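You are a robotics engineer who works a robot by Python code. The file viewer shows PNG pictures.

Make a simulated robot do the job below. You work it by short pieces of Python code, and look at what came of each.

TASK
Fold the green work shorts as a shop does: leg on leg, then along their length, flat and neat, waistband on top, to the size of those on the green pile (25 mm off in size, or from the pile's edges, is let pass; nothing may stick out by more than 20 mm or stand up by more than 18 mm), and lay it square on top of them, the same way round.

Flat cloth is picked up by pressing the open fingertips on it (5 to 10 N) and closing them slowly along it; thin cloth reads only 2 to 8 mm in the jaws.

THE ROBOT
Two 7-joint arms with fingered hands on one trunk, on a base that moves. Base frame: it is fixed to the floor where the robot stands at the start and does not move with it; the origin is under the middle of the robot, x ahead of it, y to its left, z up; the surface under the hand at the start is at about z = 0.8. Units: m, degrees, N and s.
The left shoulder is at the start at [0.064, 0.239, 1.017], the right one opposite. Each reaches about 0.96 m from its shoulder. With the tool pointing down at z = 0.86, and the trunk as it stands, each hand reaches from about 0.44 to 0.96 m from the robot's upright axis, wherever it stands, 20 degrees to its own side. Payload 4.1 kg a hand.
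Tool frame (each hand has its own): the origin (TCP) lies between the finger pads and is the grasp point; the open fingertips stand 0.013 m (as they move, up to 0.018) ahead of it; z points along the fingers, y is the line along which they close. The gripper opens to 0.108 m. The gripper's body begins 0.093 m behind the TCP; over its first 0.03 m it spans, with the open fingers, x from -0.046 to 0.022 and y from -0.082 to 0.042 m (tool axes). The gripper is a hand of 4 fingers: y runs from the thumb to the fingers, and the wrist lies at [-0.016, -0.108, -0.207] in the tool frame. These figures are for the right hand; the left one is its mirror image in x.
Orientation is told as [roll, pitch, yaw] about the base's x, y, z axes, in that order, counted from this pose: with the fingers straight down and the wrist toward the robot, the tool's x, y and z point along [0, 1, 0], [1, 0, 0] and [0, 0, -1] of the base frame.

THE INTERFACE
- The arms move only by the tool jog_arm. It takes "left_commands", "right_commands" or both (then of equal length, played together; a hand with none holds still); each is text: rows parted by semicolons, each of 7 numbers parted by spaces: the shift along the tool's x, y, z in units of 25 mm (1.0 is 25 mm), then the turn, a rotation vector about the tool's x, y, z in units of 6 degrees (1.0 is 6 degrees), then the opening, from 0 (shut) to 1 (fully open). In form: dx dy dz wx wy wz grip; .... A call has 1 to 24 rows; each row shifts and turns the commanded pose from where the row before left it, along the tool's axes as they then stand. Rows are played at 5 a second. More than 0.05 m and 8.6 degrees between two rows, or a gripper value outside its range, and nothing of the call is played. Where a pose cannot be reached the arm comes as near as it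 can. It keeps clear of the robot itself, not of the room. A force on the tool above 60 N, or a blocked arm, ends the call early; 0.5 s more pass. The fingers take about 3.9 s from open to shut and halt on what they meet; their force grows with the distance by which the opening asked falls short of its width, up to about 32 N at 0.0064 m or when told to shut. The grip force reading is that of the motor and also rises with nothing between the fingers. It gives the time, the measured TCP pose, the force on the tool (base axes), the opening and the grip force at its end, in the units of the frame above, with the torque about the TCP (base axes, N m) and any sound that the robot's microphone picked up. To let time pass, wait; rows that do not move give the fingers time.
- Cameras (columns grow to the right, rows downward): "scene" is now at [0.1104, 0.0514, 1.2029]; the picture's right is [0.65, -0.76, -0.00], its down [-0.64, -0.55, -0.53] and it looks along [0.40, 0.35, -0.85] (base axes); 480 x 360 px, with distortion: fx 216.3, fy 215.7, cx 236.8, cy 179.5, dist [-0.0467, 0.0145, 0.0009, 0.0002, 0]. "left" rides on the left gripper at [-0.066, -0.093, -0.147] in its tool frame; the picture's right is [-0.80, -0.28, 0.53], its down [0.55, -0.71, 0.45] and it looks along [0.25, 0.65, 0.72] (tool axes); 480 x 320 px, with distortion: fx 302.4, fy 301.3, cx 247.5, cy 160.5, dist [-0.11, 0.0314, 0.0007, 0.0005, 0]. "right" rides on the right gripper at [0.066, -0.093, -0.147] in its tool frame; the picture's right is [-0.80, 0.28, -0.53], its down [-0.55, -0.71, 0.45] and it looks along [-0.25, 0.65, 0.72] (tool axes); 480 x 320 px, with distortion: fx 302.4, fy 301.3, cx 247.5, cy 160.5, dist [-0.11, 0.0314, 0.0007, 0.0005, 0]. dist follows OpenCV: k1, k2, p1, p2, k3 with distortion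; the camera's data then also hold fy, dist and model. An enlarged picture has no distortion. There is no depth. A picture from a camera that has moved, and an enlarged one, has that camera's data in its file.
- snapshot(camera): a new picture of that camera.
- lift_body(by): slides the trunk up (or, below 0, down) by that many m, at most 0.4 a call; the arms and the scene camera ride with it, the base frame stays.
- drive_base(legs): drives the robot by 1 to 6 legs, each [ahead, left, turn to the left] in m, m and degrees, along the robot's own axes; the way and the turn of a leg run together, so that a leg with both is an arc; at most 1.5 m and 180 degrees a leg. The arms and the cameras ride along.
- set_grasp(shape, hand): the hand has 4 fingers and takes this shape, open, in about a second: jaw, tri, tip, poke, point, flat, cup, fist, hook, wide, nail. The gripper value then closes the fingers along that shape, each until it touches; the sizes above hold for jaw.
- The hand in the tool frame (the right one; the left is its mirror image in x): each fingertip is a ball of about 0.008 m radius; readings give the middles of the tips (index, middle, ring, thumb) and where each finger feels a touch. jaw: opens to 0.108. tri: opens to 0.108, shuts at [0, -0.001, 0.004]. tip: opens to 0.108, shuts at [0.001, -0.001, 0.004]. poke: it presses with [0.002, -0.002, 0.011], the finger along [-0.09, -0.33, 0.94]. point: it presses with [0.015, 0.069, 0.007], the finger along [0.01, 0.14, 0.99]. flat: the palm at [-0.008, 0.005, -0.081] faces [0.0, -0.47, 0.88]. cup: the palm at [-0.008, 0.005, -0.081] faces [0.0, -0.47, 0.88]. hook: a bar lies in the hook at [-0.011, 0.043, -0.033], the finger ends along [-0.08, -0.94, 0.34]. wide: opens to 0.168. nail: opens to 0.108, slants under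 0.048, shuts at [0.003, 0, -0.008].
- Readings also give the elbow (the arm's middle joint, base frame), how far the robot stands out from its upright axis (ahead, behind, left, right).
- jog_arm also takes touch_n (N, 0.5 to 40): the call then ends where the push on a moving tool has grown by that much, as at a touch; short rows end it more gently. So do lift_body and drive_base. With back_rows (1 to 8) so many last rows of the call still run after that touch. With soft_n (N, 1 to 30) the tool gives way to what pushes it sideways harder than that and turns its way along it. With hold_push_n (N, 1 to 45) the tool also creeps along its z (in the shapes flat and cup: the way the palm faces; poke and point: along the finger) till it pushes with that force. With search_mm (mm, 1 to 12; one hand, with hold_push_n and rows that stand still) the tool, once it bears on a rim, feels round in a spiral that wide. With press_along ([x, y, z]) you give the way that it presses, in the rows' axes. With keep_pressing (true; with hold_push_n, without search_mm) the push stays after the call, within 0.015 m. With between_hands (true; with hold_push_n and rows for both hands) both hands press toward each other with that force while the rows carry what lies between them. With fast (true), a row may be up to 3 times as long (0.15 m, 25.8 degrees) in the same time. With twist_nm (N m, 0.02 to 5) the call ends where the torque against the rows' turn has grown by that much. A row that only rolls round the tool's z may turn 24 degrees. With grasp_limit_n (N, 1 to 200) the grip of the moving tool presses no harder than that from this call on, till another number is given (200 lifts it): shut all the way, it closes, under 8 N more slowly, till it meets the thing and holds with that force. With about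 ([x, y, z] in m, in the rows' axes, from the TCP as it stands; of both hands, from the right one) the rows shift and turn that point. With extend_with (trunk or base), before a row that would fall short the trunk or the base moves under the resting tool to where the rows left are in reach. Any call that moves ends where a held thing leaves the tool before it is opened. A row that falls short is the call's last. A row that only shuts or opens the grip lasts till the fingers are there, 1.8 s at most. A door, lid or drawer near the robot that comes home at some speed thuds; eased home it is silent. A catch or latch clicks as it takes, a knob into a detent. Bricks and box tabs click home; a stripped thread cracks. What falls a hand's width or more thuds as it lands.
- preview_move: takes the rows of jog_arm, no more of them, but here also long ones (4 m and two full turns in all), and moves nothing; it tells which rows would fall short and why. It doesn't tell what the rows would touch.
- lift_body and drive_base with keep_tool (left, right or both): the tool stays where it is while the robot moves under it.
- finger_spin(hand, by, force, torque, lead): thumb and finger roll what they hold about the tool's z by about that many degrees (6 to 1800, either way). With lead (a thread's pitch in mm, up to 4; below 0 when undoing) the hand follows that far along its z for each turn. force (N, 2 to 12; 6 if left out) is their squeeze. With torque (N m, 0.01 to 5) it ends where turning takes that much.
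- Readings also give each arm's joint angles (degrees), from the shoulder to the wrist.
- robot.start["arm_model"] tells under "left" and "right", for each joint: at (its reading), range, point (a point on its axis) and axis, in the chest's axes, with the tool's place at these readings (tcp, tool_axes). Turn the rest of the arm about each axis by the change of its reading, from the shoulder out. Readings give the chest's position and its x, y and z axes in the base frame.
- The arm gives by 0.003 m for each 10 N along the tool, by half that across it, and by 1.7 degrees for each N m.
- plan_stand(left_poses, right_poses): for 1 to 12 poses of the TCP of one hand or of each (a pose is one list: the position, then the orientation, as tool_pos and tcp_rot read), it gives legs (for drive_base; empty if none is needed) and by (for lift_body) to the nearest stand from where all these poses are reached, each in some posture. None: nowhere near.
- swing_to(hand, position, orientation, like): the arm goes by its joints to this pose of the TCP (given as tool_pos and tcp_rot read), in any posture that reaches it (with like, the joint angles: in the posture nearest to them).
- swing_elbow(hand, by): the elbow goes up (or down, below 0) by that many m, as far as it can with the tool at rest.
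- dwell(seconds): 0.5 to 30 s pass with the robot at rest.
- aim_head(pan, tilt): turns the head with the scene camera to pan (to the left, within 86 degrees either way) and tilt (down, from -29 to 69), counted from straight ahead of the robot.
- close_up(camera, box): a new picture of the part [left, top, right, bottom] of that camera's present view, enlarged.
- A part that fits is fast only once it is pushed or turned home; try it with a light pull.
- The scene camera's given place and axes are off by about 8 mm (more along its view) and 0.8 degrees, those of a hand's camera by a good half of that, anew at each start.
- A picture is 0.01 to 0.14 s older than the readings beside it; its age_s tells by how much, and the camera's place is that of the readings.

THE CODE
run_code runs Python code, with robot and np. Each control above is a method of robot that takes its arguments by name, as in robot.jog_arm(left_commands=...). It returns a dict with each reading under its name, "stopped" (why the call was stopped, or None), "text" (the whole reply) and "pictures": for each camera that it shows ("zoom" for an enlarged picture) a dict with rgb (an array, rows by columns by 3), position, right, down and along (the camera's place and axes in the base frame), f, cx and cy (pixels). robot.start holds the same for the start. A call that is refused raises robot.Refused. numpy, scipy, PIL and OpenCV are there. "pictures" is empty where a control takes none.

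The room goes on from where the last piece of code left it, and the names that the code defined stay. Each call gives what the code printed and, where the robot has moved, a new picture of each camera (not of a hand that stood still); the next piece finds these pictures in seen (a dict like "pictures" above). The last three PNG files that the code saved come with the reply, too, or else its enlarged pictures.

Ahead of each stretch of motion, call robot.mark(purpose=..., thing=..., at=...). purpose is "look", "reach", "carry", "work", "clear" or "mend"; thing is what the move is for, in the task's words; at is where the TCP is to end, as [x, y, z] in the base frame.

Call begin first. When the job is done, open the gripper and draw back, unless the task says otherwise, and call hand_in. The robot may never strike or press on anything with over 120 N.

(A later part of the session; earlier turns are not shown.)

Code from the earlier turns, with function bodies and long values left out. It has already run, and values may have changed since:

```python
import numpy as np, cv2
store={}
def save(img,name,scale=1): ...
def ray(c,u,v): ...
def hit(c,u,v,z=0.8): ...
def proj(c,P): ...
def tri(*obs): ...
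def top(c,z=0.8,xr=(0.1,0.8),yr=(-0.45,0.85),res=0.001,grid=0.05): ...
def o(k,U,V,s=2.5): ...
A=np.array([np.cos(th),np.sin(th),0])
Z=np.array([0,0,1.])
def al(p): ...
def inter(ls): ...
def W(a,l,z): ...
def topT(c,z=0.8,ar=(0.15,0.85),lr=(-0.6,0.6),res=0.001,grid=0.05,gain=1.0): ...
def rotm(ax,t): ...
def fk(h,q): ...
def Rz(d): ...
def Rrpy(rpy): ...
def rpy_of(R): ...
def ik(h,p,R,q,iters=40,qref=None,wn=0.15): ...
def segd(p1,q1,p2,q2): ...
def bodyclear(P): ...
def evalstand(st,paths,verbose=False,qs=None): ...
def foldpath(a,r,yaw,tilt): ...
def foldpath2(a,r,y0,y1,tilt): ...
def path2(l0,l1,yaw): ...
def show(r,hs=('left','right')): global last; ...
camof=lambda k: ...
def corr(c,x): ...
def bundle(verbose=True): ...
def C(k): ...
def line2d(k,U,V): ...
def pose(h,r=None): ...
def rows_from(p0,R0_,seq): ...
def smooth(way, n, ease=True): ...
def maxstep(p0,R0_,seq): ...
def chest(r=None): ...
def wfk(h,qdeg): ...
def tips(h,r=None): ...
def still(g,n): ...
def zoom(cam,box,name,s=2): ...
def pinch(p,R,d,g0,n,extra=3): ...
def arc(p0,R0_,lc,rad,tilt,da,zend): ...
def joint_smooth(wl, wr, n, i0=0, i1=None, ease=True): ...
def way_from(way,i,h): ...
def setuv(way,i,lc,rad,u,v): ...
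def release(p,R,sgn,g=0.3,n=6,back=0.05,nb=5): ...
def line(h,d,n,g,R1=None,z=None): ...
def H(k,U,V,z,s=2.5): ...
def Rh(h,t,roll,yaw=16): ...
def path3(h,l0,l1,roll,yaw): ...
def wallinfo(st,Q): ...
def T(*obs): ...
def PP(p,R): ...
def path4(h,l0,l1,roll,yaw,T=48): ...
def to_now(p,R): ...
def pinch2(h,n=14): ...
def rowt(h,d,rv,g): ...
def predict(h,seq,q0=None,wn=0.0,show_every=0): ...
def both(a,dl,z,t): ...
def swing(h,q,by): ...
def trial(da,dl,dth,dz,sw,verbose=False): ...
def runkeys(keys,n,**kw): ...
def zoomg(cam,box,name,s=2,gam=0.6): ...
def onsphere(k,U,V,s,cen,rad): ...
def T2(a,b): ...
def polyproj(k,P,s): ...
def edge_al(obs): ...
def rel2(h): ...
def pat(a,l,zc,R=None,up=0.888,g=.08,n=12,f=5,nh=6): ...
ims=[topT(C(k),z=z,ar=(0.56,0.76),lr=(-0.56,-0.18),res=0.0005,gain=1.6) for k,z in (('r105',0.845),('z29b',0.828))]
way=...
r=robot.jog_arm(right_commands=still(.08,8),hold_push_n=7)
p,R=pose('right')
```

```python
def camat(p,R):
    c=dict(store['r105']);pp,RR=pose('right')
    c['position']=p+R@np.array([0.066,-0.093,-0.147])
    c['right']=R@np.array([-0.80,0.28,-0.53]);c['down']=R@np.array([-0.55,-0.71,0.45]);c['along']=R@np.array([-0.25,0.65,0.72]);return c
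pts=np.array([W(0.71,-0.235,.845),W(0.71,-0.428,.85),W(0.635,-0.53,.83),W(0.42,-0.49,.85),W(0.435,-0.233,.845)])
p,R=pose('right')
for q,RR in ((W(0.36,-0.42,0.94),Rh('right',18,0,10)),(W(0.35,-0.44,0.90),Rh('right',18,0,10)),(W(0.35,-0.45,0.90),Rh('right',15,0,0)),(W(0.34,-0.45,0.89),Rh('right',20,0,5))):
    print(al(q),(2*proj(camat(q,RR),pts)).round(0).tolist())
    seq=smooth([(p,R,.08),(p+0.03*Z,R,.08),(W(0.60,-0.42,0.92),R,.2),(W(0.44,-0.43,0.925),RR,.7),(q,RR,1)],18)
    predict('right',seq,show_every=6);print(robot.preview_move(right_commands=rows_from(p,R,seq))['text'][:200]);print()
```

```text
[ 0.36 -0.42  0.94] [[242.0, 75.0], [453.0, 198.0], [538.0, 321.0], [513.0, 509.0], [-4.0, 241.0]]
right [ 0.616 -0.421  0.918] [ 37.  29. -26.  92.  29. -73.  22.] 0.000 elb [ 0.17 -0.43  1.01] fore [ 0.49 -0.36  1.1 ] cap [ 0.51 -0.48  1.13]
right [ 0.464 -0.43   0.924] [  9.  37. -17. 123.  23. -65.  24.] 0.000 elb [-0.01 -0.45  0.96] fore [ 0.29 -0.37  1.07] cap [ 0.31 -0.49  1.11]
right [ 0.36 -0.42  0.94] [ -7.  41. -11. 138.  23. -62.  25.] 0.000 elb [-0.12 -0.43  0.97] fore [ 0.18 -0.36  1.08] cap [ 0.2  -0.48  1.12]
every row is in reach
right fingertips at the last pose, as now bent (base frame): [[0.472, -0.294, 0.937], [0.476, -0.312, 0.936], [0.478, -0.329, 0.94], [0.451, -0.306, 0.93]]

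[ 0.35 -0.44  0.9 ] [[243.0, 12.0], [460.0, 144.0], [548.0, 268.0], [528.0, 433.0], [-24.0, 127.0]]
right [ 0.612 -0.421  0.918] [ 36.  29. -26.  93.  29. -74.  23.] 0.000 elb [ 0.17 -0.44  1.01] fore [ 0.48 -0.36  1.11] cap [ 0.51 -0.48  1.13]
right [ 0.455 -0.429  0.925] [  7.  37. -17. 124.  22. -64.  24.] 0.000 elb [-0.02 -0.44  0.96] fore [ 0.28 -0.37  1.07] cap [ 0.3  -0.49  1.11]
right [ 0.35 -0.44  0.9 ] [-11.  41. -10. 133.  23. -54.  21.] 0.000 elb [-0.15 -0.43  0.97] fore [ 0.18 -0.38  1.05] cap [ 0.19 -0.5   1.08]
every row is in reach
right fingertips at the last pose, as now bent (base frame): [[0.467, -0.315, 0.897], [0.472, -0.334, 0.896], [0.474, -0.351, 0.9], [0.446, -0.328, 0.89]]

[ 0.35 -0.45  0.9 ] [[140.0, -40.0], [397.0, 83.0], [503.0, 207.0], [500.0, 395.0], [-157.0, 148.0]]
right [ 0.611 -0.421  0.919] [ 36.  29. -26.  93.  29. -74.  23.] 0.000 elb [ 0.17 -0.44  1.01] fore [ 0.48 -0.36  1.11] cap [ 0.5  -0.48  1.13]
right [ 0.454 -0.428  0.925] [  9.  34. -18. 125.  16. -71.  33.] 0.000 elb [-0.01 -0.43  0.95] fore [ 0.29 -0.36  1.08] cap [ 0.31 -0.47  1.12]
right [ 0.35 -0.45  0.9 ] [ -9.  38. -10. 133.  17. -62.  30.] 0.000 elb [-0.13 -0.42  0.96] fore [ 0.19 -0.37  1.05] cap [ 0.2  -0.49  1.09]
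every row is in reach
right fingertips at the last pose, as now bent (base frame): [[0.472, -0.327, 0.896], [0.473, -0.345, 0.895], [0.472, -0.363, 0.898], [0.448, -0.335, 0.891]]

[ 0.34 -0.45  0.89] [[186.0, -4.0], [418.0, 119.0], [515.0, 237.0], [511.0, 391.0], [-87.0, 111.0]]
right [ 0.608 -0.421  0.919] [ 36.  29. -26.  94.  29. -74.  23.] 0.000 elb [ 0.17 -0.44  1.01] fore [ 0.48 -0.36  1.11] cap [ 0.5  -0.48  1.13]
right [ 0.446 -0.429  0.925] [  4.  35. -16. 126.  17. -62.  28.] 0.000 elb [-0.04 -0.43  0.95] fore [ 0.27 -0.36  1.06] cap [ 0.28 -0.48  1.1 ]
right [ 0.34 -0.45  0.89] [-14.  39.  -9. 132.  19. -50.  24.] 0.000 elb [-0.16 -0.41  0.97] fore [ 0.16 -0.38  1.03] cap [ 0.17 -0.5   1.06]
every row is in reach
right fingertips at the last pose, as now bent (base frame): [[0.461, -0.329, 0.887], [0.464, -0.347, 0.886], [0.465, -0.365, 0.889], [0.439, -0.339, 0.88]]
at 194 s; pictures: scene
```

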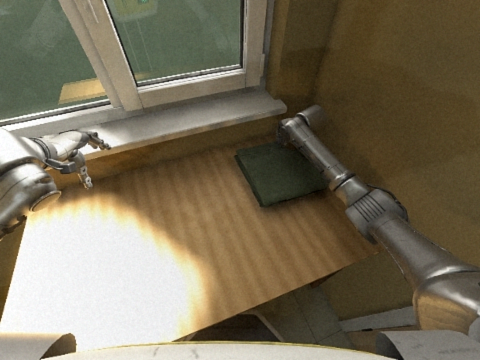

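```python
p,R=pose('right');q=W(0.345,-0.43,0.925);RR=Rh('right',15,0,10)
robot.mark(purpose='clear',thing='green work shorts on the pile',at=list(map(float,q)))
way=[(p,R,.08),(p+0.032*Z,R,.08),(W(0.62,-0.42,0.915),R,.18),(W(0.46,-0.425,0.93),RR,.7),(q,RR,1)]
seq=smooth(way,22)
r=robot.jog_arm(right_commands=rows_from(p,R,seq));show(r,['right'])
if r['stopped'] and 'held thing' in r['stopped']:
    p,R=pose('right');r=robot.jog_arm(right_commands=rows_from(p,R,smooth([(p,R,.08)]+way[2:],20)));show(r,['right'])
zoomg('scene',[225,125,340,215],'z107',2,0.55)
p=robot.snapshot(camera='right')['pictures']['right'];store['r107']=p;save((255*(p['rgb']/255.)**0.6).astype(np.uint8),'r107.png',2)
ims=[topT(C(k),z=z,ar=(0.38,0.76),lr=(-0.60,-0.18),res=0.0007,gain=1.6) for k,z in (('z107',0.845),('r107',0.845))]
save(np.hstack(ims),'top104.png',1)
```

```text
t 199.7 stopped None base [-0.0121, 0.0386, -4.5] chest [-0.0105, 0.0379, 1.266]
  right alz [ 0.3447 -0.4302  0.9217] rpy [1.6, -14.6, 9.8] F [1.7, 0.3, -1.5] w 0.1065 gf 0.1 
     q [-9.3, 42.1, -9.5, 137.6, 25.1, -62.4, 22.8] elb [-0.135 -0.436  0.978]
at 200 s; pictures: scene, right, z107.png, r107.png, top104.png
```

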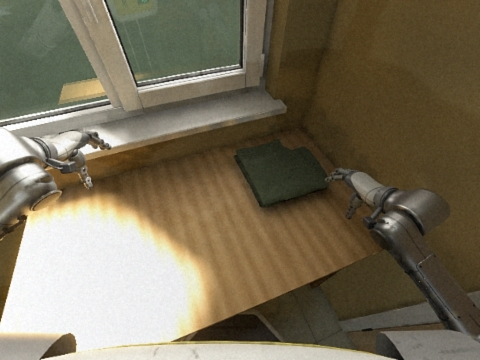

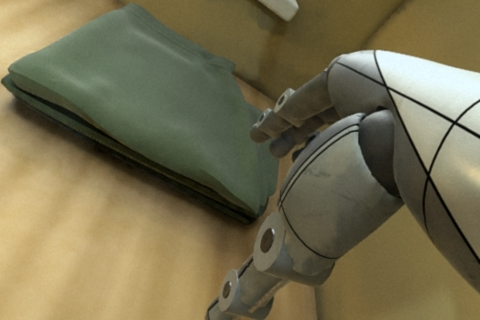

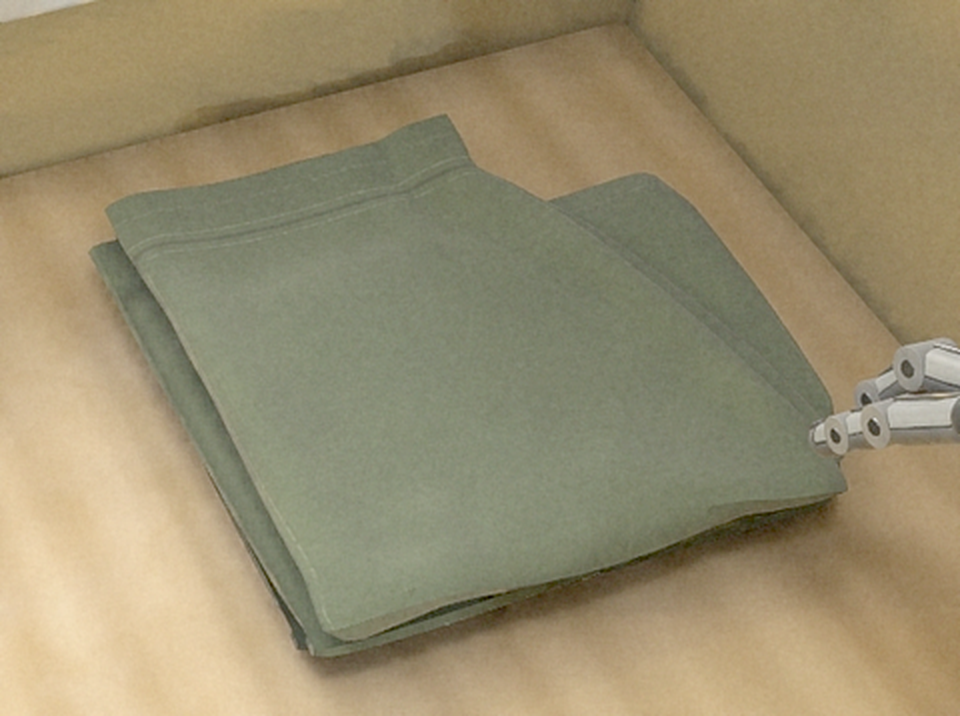

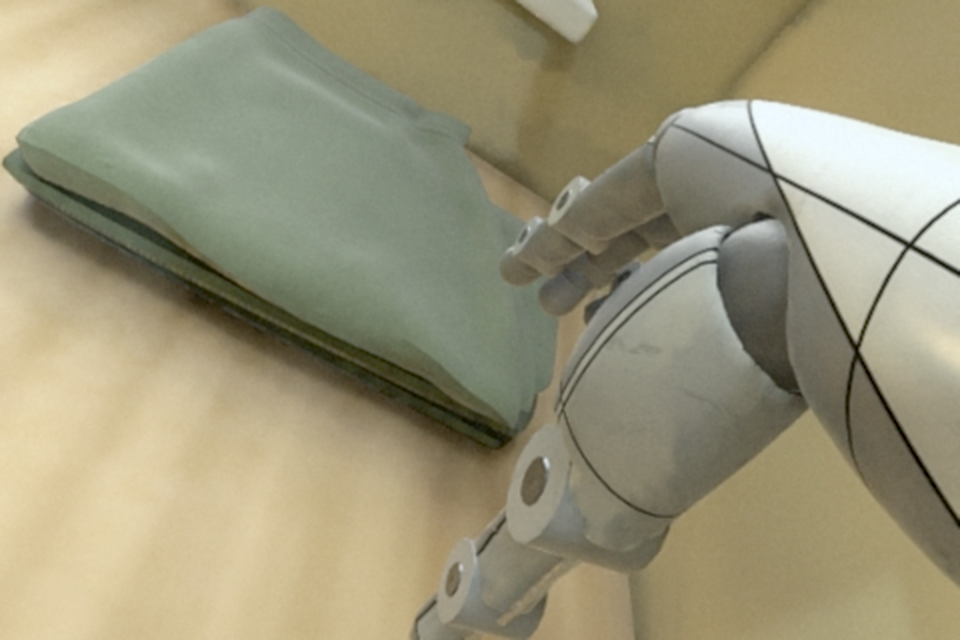

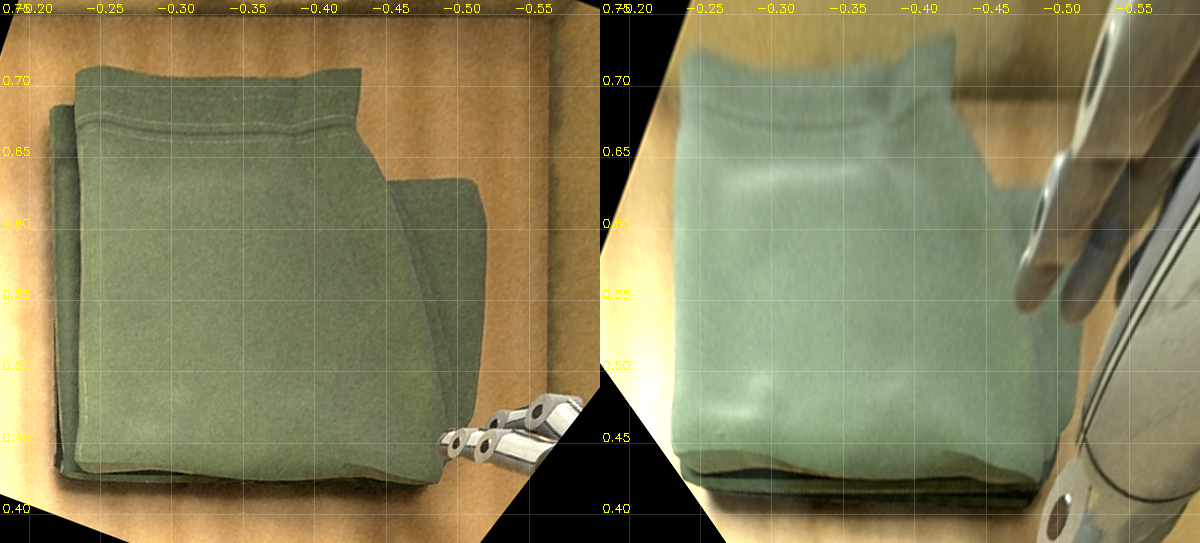

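```python
zoomg('right',[150,120,300,240],'r108',2,0.5)
zoomg('right',[0,40,150,160],'r109',2,0.5)
zoomg('right',[110,0,260,110],'r110',2,0.5)
```

```text
at 200 s; pictures: r108.png, r109.png, r110.png
```

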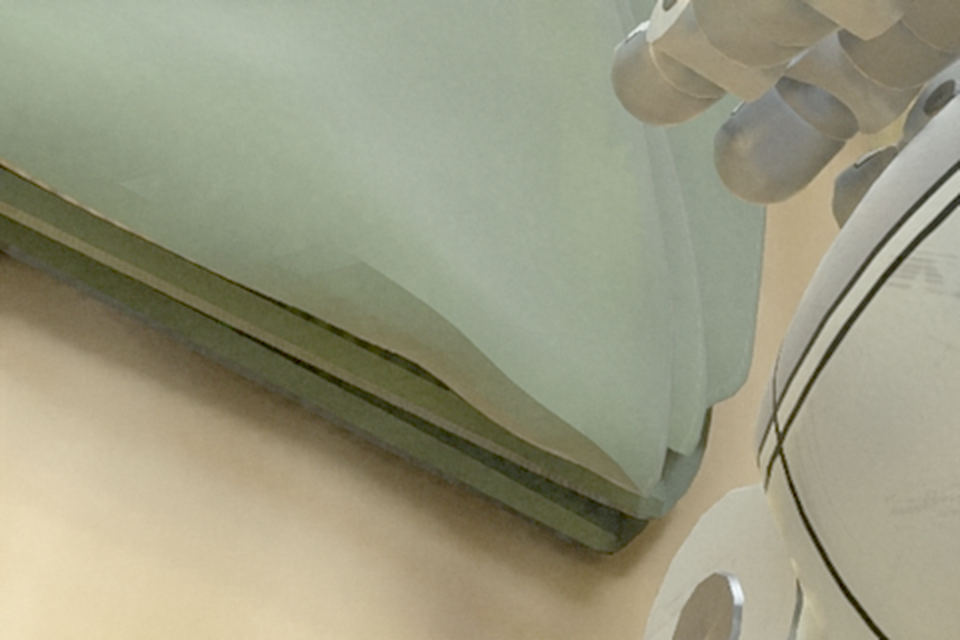

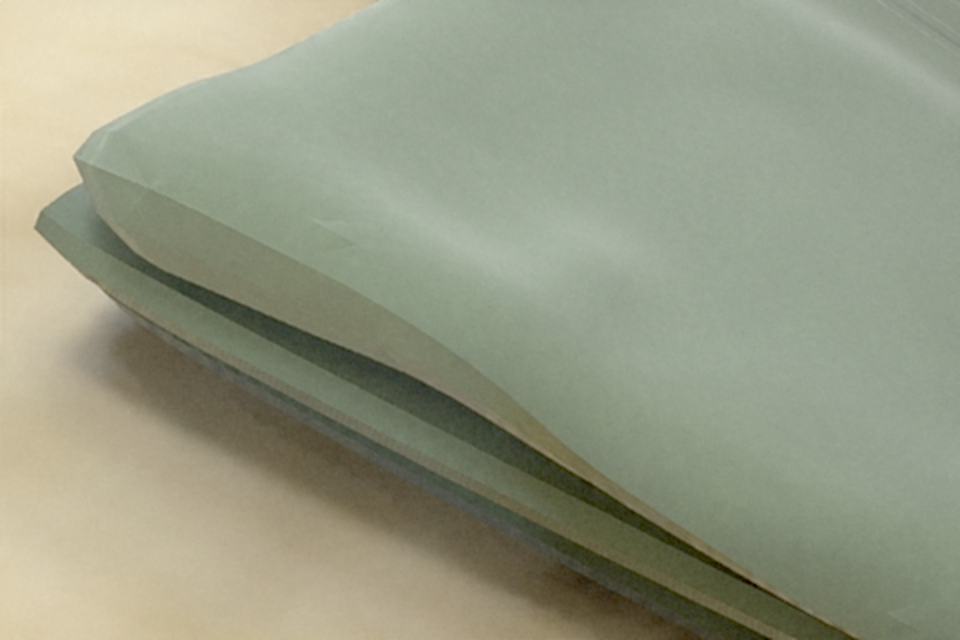

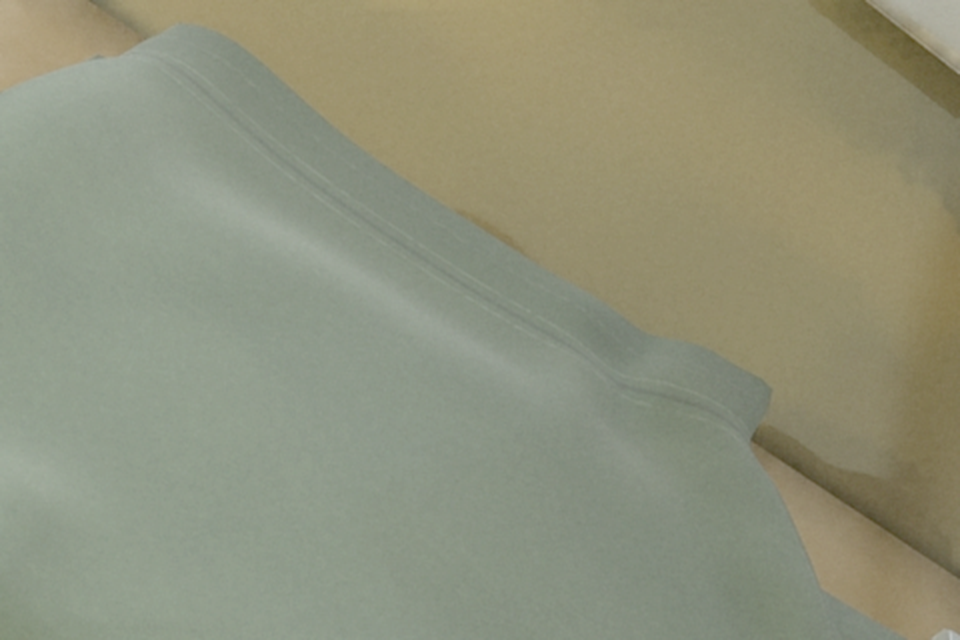

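```python
zoomg('scene',[280,165,340,210],'z108',2,0.5)
zoomg('scene',[245,175,305,220],'z109',2,0.5)
zoomg('scene',[228,128,298,173],'z110',2,0.5)
```

```text
at 200 s; pictures: z108.png, z109.png, z110.png
```

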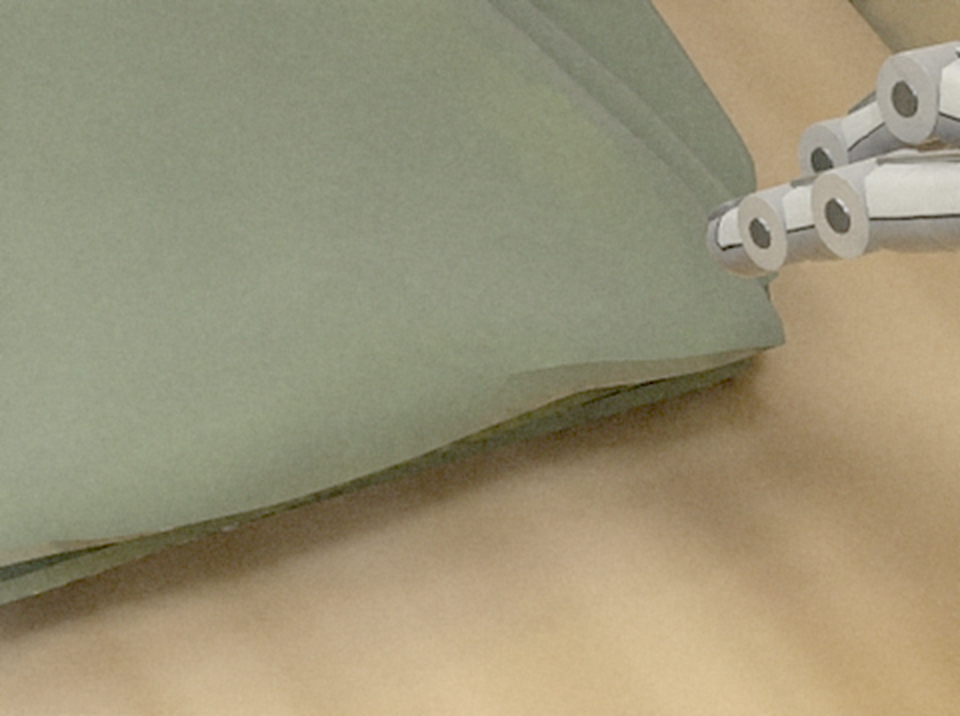

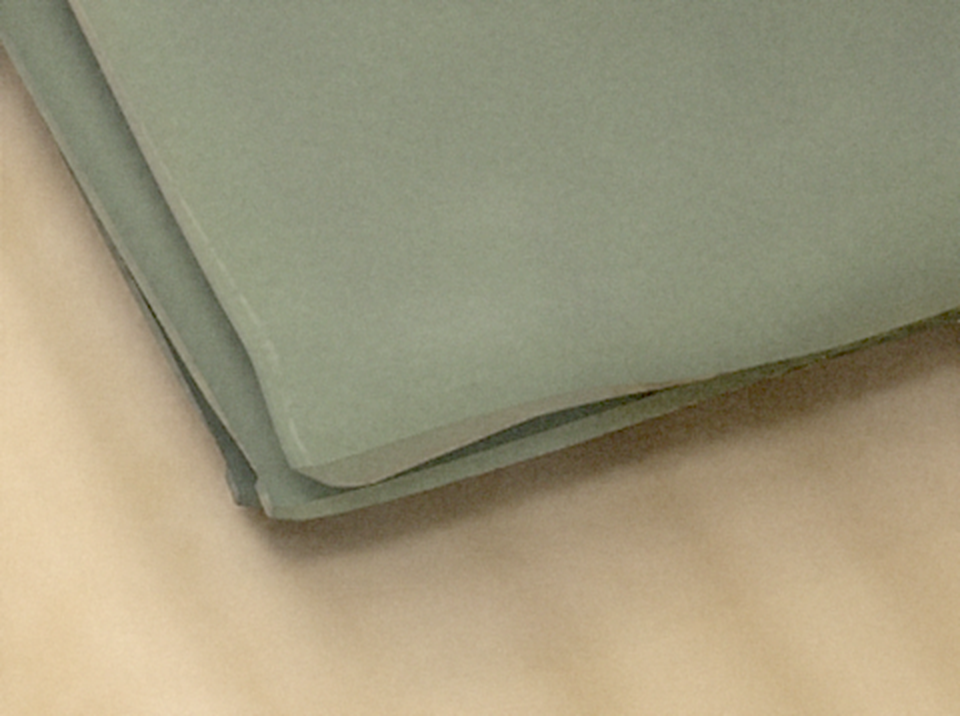

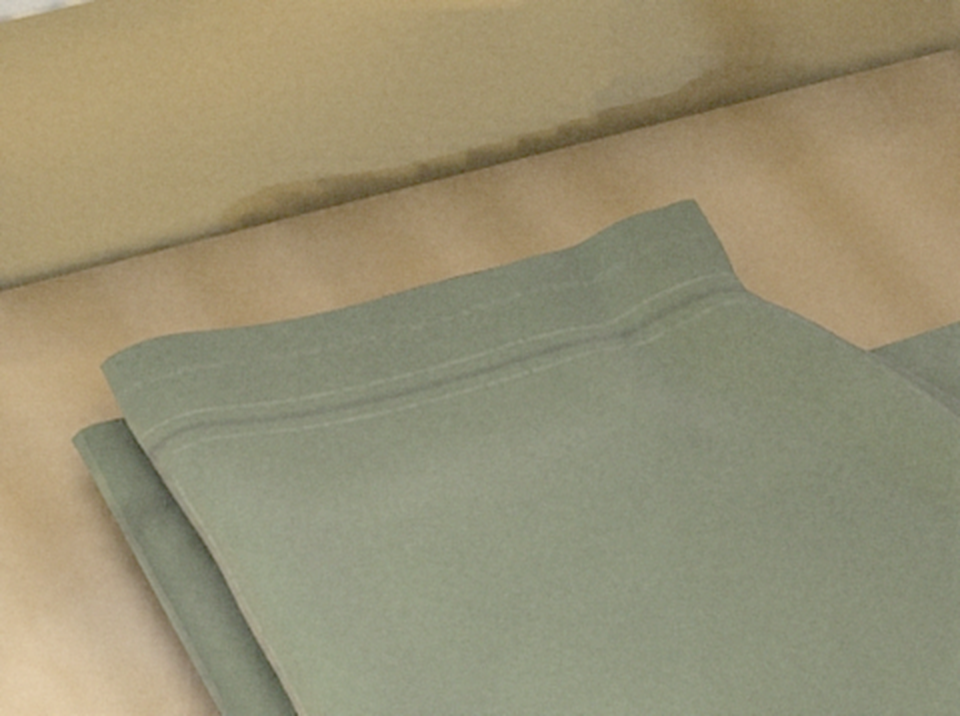

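```python
P={
'waist R corner':(('z110',694,199,2),('r110',772,389,2)),
'waist R stitch':(('z110',738,280,2),('r110',750,436,2)),
'waist crease stitch':(('z110',622,330,2),('r110',620,390,2)),
'waist L corner':(('z110',104,362,2),('r110',172,27,2)),
'near R corner':(('z108',783,343,2),('r108',650,495,2)),
'near R bump start':(('z108',512,374,2),('r108',358,259,2)),
'near L corner':(('z109',300,470,2),('r109',75,158,2)),
'near L lower':(('z109',345,486,2),('r109',135,255,2)),
'near mid':(('z109',680,383,2),('r109',600,478,2)),
'pile near L':(('z109',272,518,2),('r109',36,228,2)),
'pile far L':(('z110',73,438,2),('r110',97,58,2)),
}
for k,v in P.items(): print(k,T(*v))
for z in (0.822,0.827): print('pile near R',z,H('r108',640,503,z,2),H('r108',637,517,z-0.004,2),'edge',H('r108',300,342,z,2),H('r108',10,200,z,2),H('r109',400,435,z,2))
for z in (0.83,0.835): print('leg corner',z,H('z107',652,175,z,2),H('z107',700,212,z,2),H('z107',770,300,z,2),H('z107',830,400,z,2),'| r',H('r108',765,210,z,2),H('r108',745,390,z,2))
```

```text
waist R corner (array([ 0.6992, -0.4243,  0.8583]), array([0.0002, 0.0002]))
waist R stitch (array([ 0.6646, -0.4217,  0.856 ]), array([0.0004, 0.0004]))
waist crease stitch (array([ 0.6665, -0.3851,  0.8457]), array([0.0001, 0.0001]))
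waist L corner (array([ 0.7115, -0.2356,  0.8436]), array([0.0007, 0.0007]))
near R corner (array([ 0.4208, -0.485 ,  0.8469]), array([0.0009, 0.0009]))
near R bump start (array([ 0.4293, -0.4151,  0.8582]), array([0.0006, 0.0006]))
near L corner (array([ 0.4371, -0.2334,  0.8476]), array([0.0019, 0.0019]))
near L lower (array([ 0.4355, -0.2444,  0.8367]), array([0.0017, 0.0017]))
near mid (array([ 0.4295, -0.3211,  0.8445]), array([0.002, 0.002]))
pile near L (array([ 0.4375, -0.2288,  0.83  ]), array([0.002, 0.002]))
pile far L (array([ 0.7015, -0.2224,  0.8272]), array([0.002, 0.002]))
pile near R 0.822 [ 0.4439 -0.5     0.822 ] [ 0.4438 -0.502   0.818 ] edge [ 0.442  -0.4198  0.822 ] [ 0.4417 -0.3604  0.822 ] [ 0.4426 -0.2871  0.822 ]
pile near R 0.827 [ 0.4388 -0.4968  0.827 ] [ 0.4388 -0.4988  0.823 ] edge [ 0.437  -0.4184  0.827 ] [ 0.4367 -0.3604  0.827 ] [ 0.4375 -0.2888  0.827 ]
leg corner 0.83 [ 0.6432 -0.5244  0.83  ] [ 0.6098 -0.5332  0.83  ] [ 0.5431 -0.5319  0.83  ] [ 0.4773 -0.5217  0.83  ] | r [ 0.5569 -0.5298  0.83  ] [ 0.4843 -0.5221  0.83  ]
leg corner 0.835 [ 0.6391 -0.5204  0.835 ] [ 0.606  -0.5291  0.835 ] [ 0.5398 -0.5279  0.835 ] [ 0.4745 -0.5177  0.835 ] | r [ 0.5489 -0.5258  0.835 ] [ 0.478  -0.5182  0.835 ]
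at 200 s; pictures: none, as the robot has not moved
```

```python
ims=[topT(C(k),z=0.845,ar=(0.38,0.76),lr=(-0.60,-0.18),res=0.001,gain=1.6) for k in ('z37','z38','z39','z40','z42','z107')]
save(np.vstack([np.hstack(ims[:3]),np.hstack(ims[3:])]),'top105.png',1)
```

```text
at 200 s; pictures: top105.png
```

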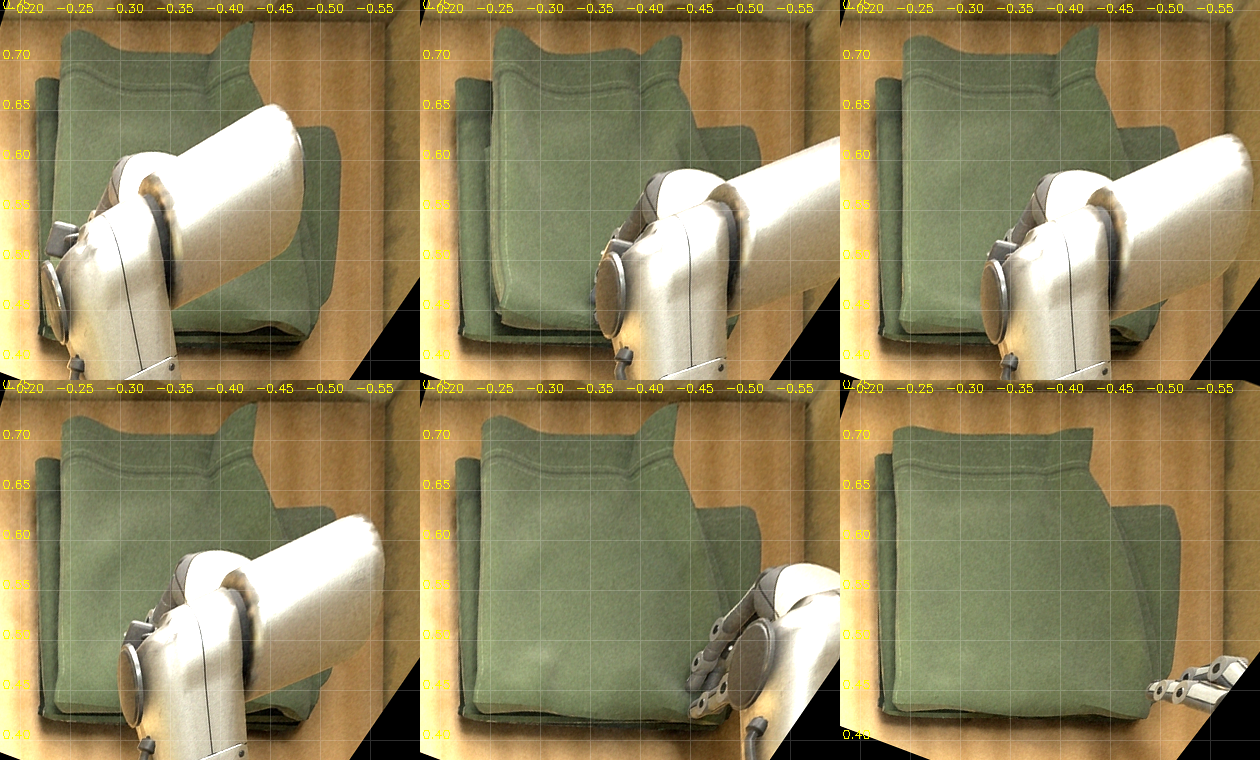

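```python
RP=Rh('right',1,0,12)
def tcp_for_thumb(a,l,z):
    q=W(a,l,0)-RP@np.array([-0.007,-0.061,0.002]);q[2]=z;return q
p,R=pose('right');q=tcp_for_thumb(0.452,-0.420,0.858)
print(al(q),[al(q+RP@np.array(t)).round(3) for t in ([0.009,0.061,0.004],[-0.01,0.062,0.004],[-0.028,0.062,0])])
way=[(p,R,1),(W(0.45,-0.424,0.912),Rh('right',5,0,11),1),(np.r_[q[:2]-0.004*A[:2],0.888],RP,1),(q,RP,1)]
seq=smooth(way,13);predict('right',seq,show_every=4)
print(robot.preview_move(right_commands=rows_from(p,R,seq))['text'][:100])
robot.mark(purpose='work',thing='green work shorts: flatten the fold and square it with the pile',at=list(map(float,q)))
r=robot.jog_arm(right_commands=rows_from(p,R,seq));show(r,['right'])
if r['stopped'] is None:
    r=robot.jog_arm(right_commands=still(1,6),hold_push_n=6);show(r,['right'])
print([al(t).round(3) for t in tips('right')])
print(r['text'][-900:])
zoomg('scene',[225,125,340,215],'z111',2,0.55)
p=robot.snapshot(camera='right')['pictures']['right'];store['r111']=p;save((255*(p['rgb']/255.)**0.6).astype(np.uint8),'r111.png',2)
```

```text
[ 0.5133 -0.4173  0.858 ] [array([ 0.575, -0.413,  0.855]), array([ 0.575, -0.432,  0.855]), array([ 0.573, -0.45 ,  0.859])]
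right [ 0.398 -0.428  0.919] [  3.  41. -15. 131.  26. -70.  25.] 0.000 elb [-0.06 -0.46  0.97] fore [ 0.24 -0.37  1.08] cap [ 0.27 -0.49  1.12]
right [ 0.476 -0.421  0.906] [ 18.  38. -22. 118.  29. -76.  25.] 0.000 elb [ 0.04 -0.46  0.98] fore [ 0.34 -0.37  1.09] cap [ 0.37 -0.48  1.12]
right [ 0.513 -0.417  0.869] [ 22.  34. -26. 108.  28. -73.  23.] 0.000 elb [ 0.07 -0.45  0.98] fore [ 0.38 -0.36  1.06] cap [ 0.41 -0.48  1.09]
right [ 0.513 -0.417  0.858] [ 21.  34. -27. 106.  27. -71.  23.] 0.000 elb [ 0.07 -0.45  0.98] fore [ 0.38 -0.36  1.05] cap [ 0.41 -0.48  1.08]
every row is in reach
right fingertips at the last pose, as now bent (base frame): [[0.667, -0.237, 
t 202.6 stopped None base [-0.012, 0.0386, -4.5] chest [-0.0094, 0.0382, 1.266]
  right alz [ 0.5136 -0.4161  0.8583] rpy [0.3, -1.1, 11.9] F [-0.6, 0.1, 1.6] w 0.1065 gf 0.0 
     q [21.0, 34.1, -26.3, 107.2, 27.3, -71.3, 23.1] elb [ 0.069 -0.447  0.976]
t 204.3 stopped None base [-0.012, 0.0386, -4.5] chest [-0.0095, 0.0383, 1.266]
  right alz [ 0.5134 -0.4163  0.8541] rpy [0.2, -1.1, 11.9] F [0.4, -0.1, 2.9] w 0.1057 gf 0.1 
     q [20.8, 33.9, -26.5, 106.7, 27.1, -70.8, 22.9] elb [ 0.069 -0.446  0.975]
[array([ 0.576, -0.413,  0.852]), array([ 0.576, -0.431,  0.852]), array([ 0.573, -0.448,  0.855]), array([ 0.451, -0.419,  0.852])]
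, -7.2, 142.2, 32.5, -81.8, 46.8]
left_elbow: [0.16, 0.59, 1.069]
right_tool_pos: [0.6083, -0.2587, 0.8541]
right_tcp_rot: [0.2, -1.1, 11.9]
right_ft_force: [0.4, -0.1, 2.9]
right_mean force: [-0.21, 0.22, 2.81]
right_wrist_torque: [-0.19, -0.02, -0.05]
right_gripper_width: 0.1057
right_finger_force: 0.1
right_shape: jaw
right_fingertips: [[0.0082, 0.0622, 0.0032], [-0.0097, 0.0634, 0.0036], [-0.0278, 0.0618, -0.0002], [-0.007, -0.0617, 0.0009]]
right_joint angles: [20.8, 33.9, -26.5, 106.7, 27.1, -70.8, 22.9]
right_elbow: [0.189, -0.41, 0.975]
right joints allow a turn about the tool's z of: [200.0, -210.0]
trunk travel left (down, up): [-0.773, 0.167]
robot x, y, heading: [-0.012, 0.0386, -4.5]
stands out: [0.73, 0.29, 0.65, 0.51]
chest position: [-0.0095, 0.0383, 1.266]
chest axes: [[0.997, -0.0773, -0.0027], [0.0773, 0.997, -0.0006], [0.0028, 0.0004, 1.0]]
head pan, tilt: [0.1, 52.0]
at 204 s; pictures: scene, right, z111.png, r111.png
```

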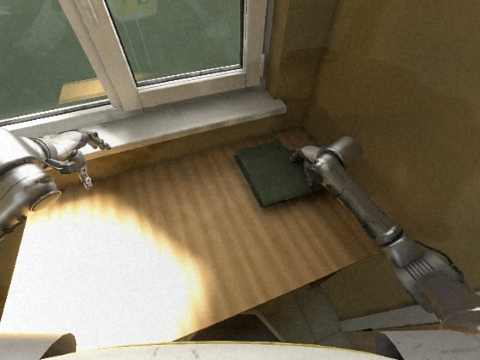

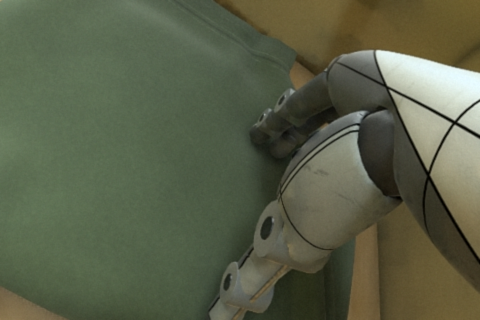

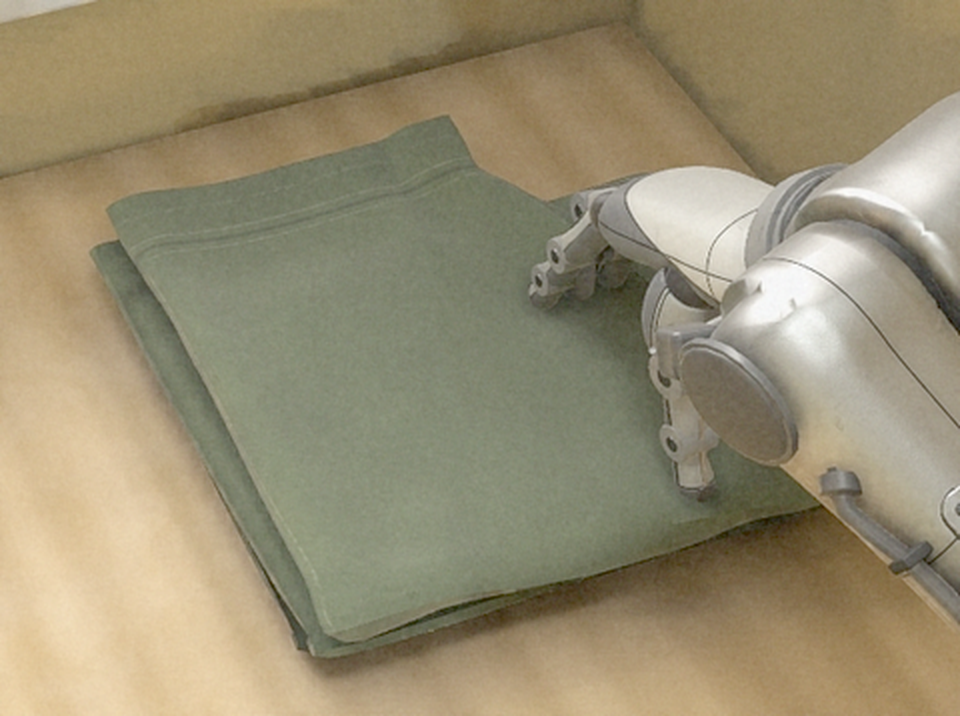

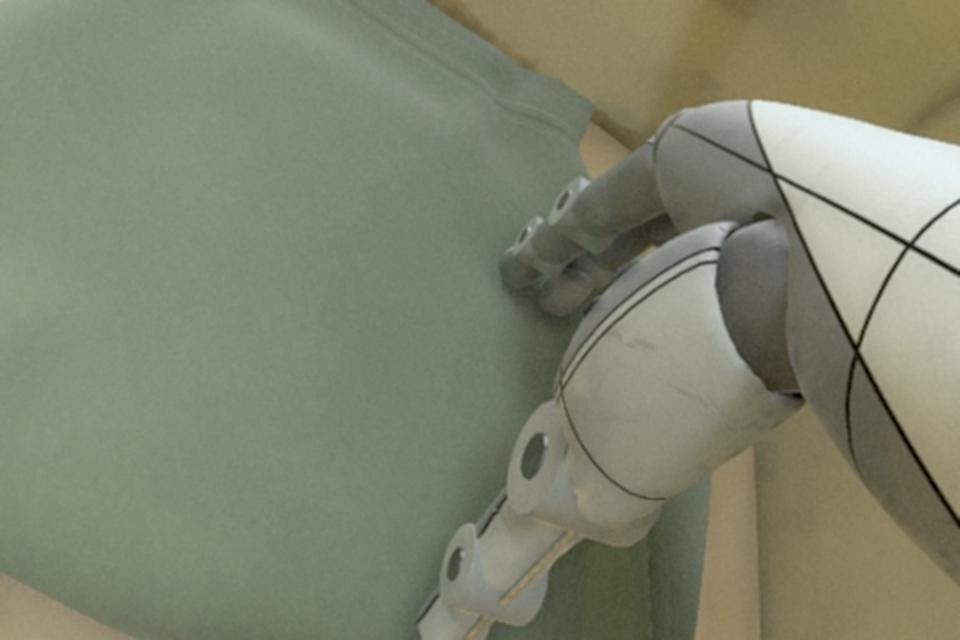

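```python
p,R=pose('right')
r=robot.jog_arm(right_commands=still(1,3)+'; '+line('right',0.009*A,7,1),hold_push_n=6);show(r,['right'])
zoomg('scene',[225,125,340,215],'z112',2,0.55)
p=robot.snapshot(camera='right')['pictures']['right'];store['r112']=p;save((255*(p['rgb']/255.)**0.6).astype(np.uint8),'r112.png',2)
ims=[topT(C(k),z=0.845,ar=(0.38,0.76),lr=(-0.60,-0.18),res=0.0007,gain=1.6) for k in ('z111','z112')]
save(np.hstack(ims),'top106.png',1)
```

```text
t 206.9 stopped None base [-0.0121, 0.0386, -4.5] chest [-0.0106, 0.0385, 1.266]
  right alz [ 0.5224 -0.4165  0.8514] rpy [0.2, -1.7, 11.8] F [-4.1, -0.4, 5.7] w 0.1065 gf 0.1 
     q [21.5, 33.2, -26.8, 104.9, 26.6, -69.5, 22.7] elb [ 0.075 -0.443  0.974]
at 207 s; pictures: scene, right, z112.png, r112.png, top106.png
```

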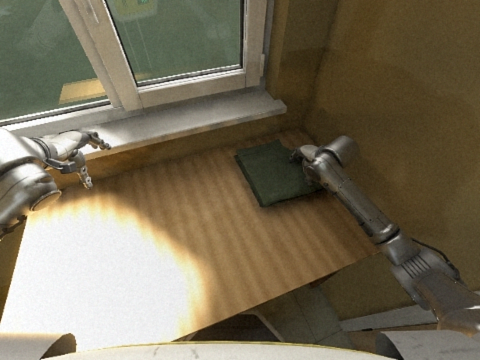

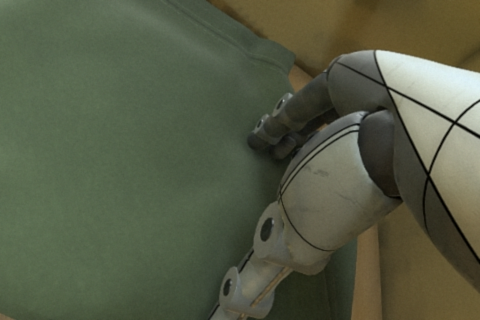

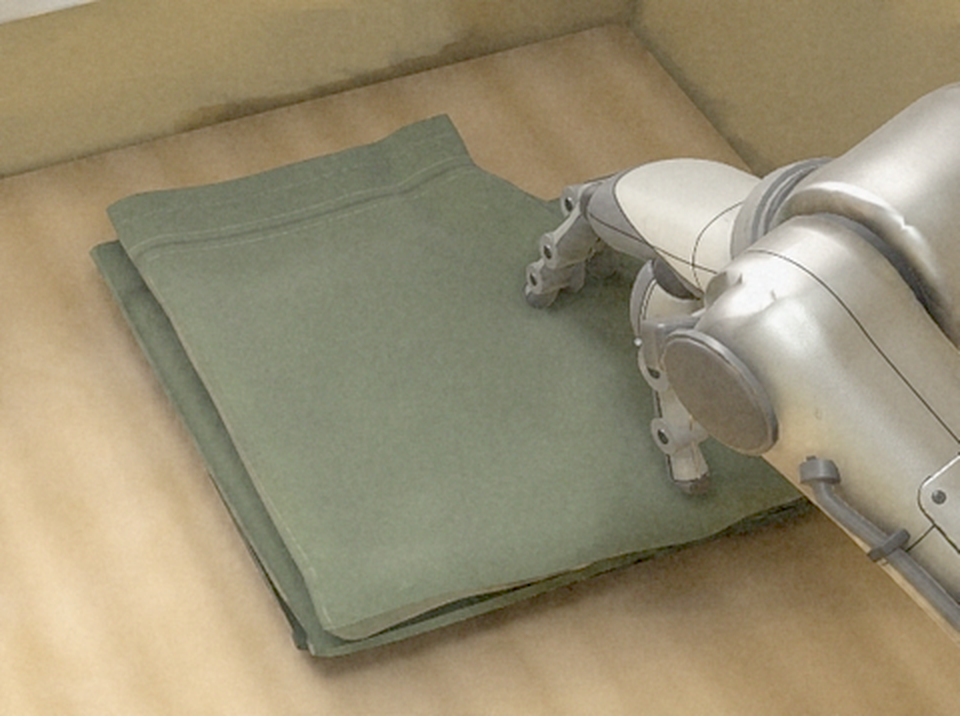

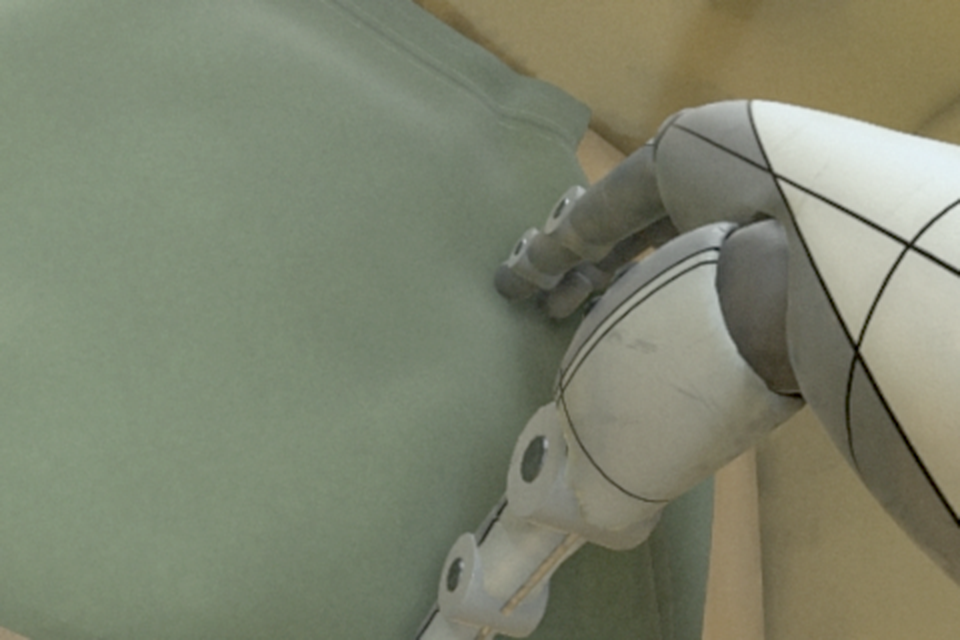

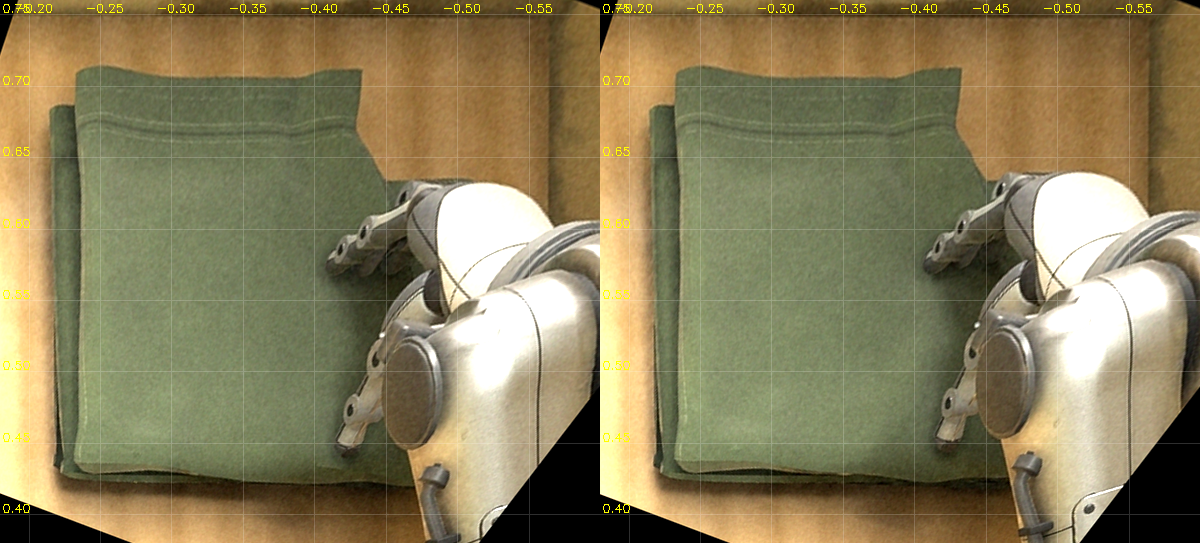

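```python
r=robot.jog_arm(right_commands=line('right',0.005*A,6,1),hold_push_n=4.5);show(r,['right'])
print([al(t).round(3) for t in tips('right')])
zoomg('scene',[225,125,340,215],'z113',2,0.55)
ims=[topT(C(k),z=0.845,ar=(0.38,0.76),lr=(-0.60,-0.18),res=0.0007,gain=1.6) for k in ('z107','z113')]
save(np.hstack(ims),'top107.png',1)
```

```text
t 208.4 stopped None base [-0.0121, 0.0386, -4.5] chest [-0.0104, 0.0384, 1.266]
  right alz [ 0.5275 -0.4159  0.8519] rpy [0.3, -1.6, 11.8] F [-3.3, -1.4, 4.4] w 0.1065 gf 0.1 
     q [22.2, 32.9, -26.9, 104.1, 26.7, -69.5, 22.6] elb [ 0.08  -0.442  0.975]
[array([ 0.581, -0.412,  0.848]), array([ 0.589, -0.43 ,  0.849]), array([ 0.587, -0.448,  0.854]), array([ 0.46 , -0.419,  0.851])]
at 208 s; pictures: scene, right, z113.png, top107.png
```

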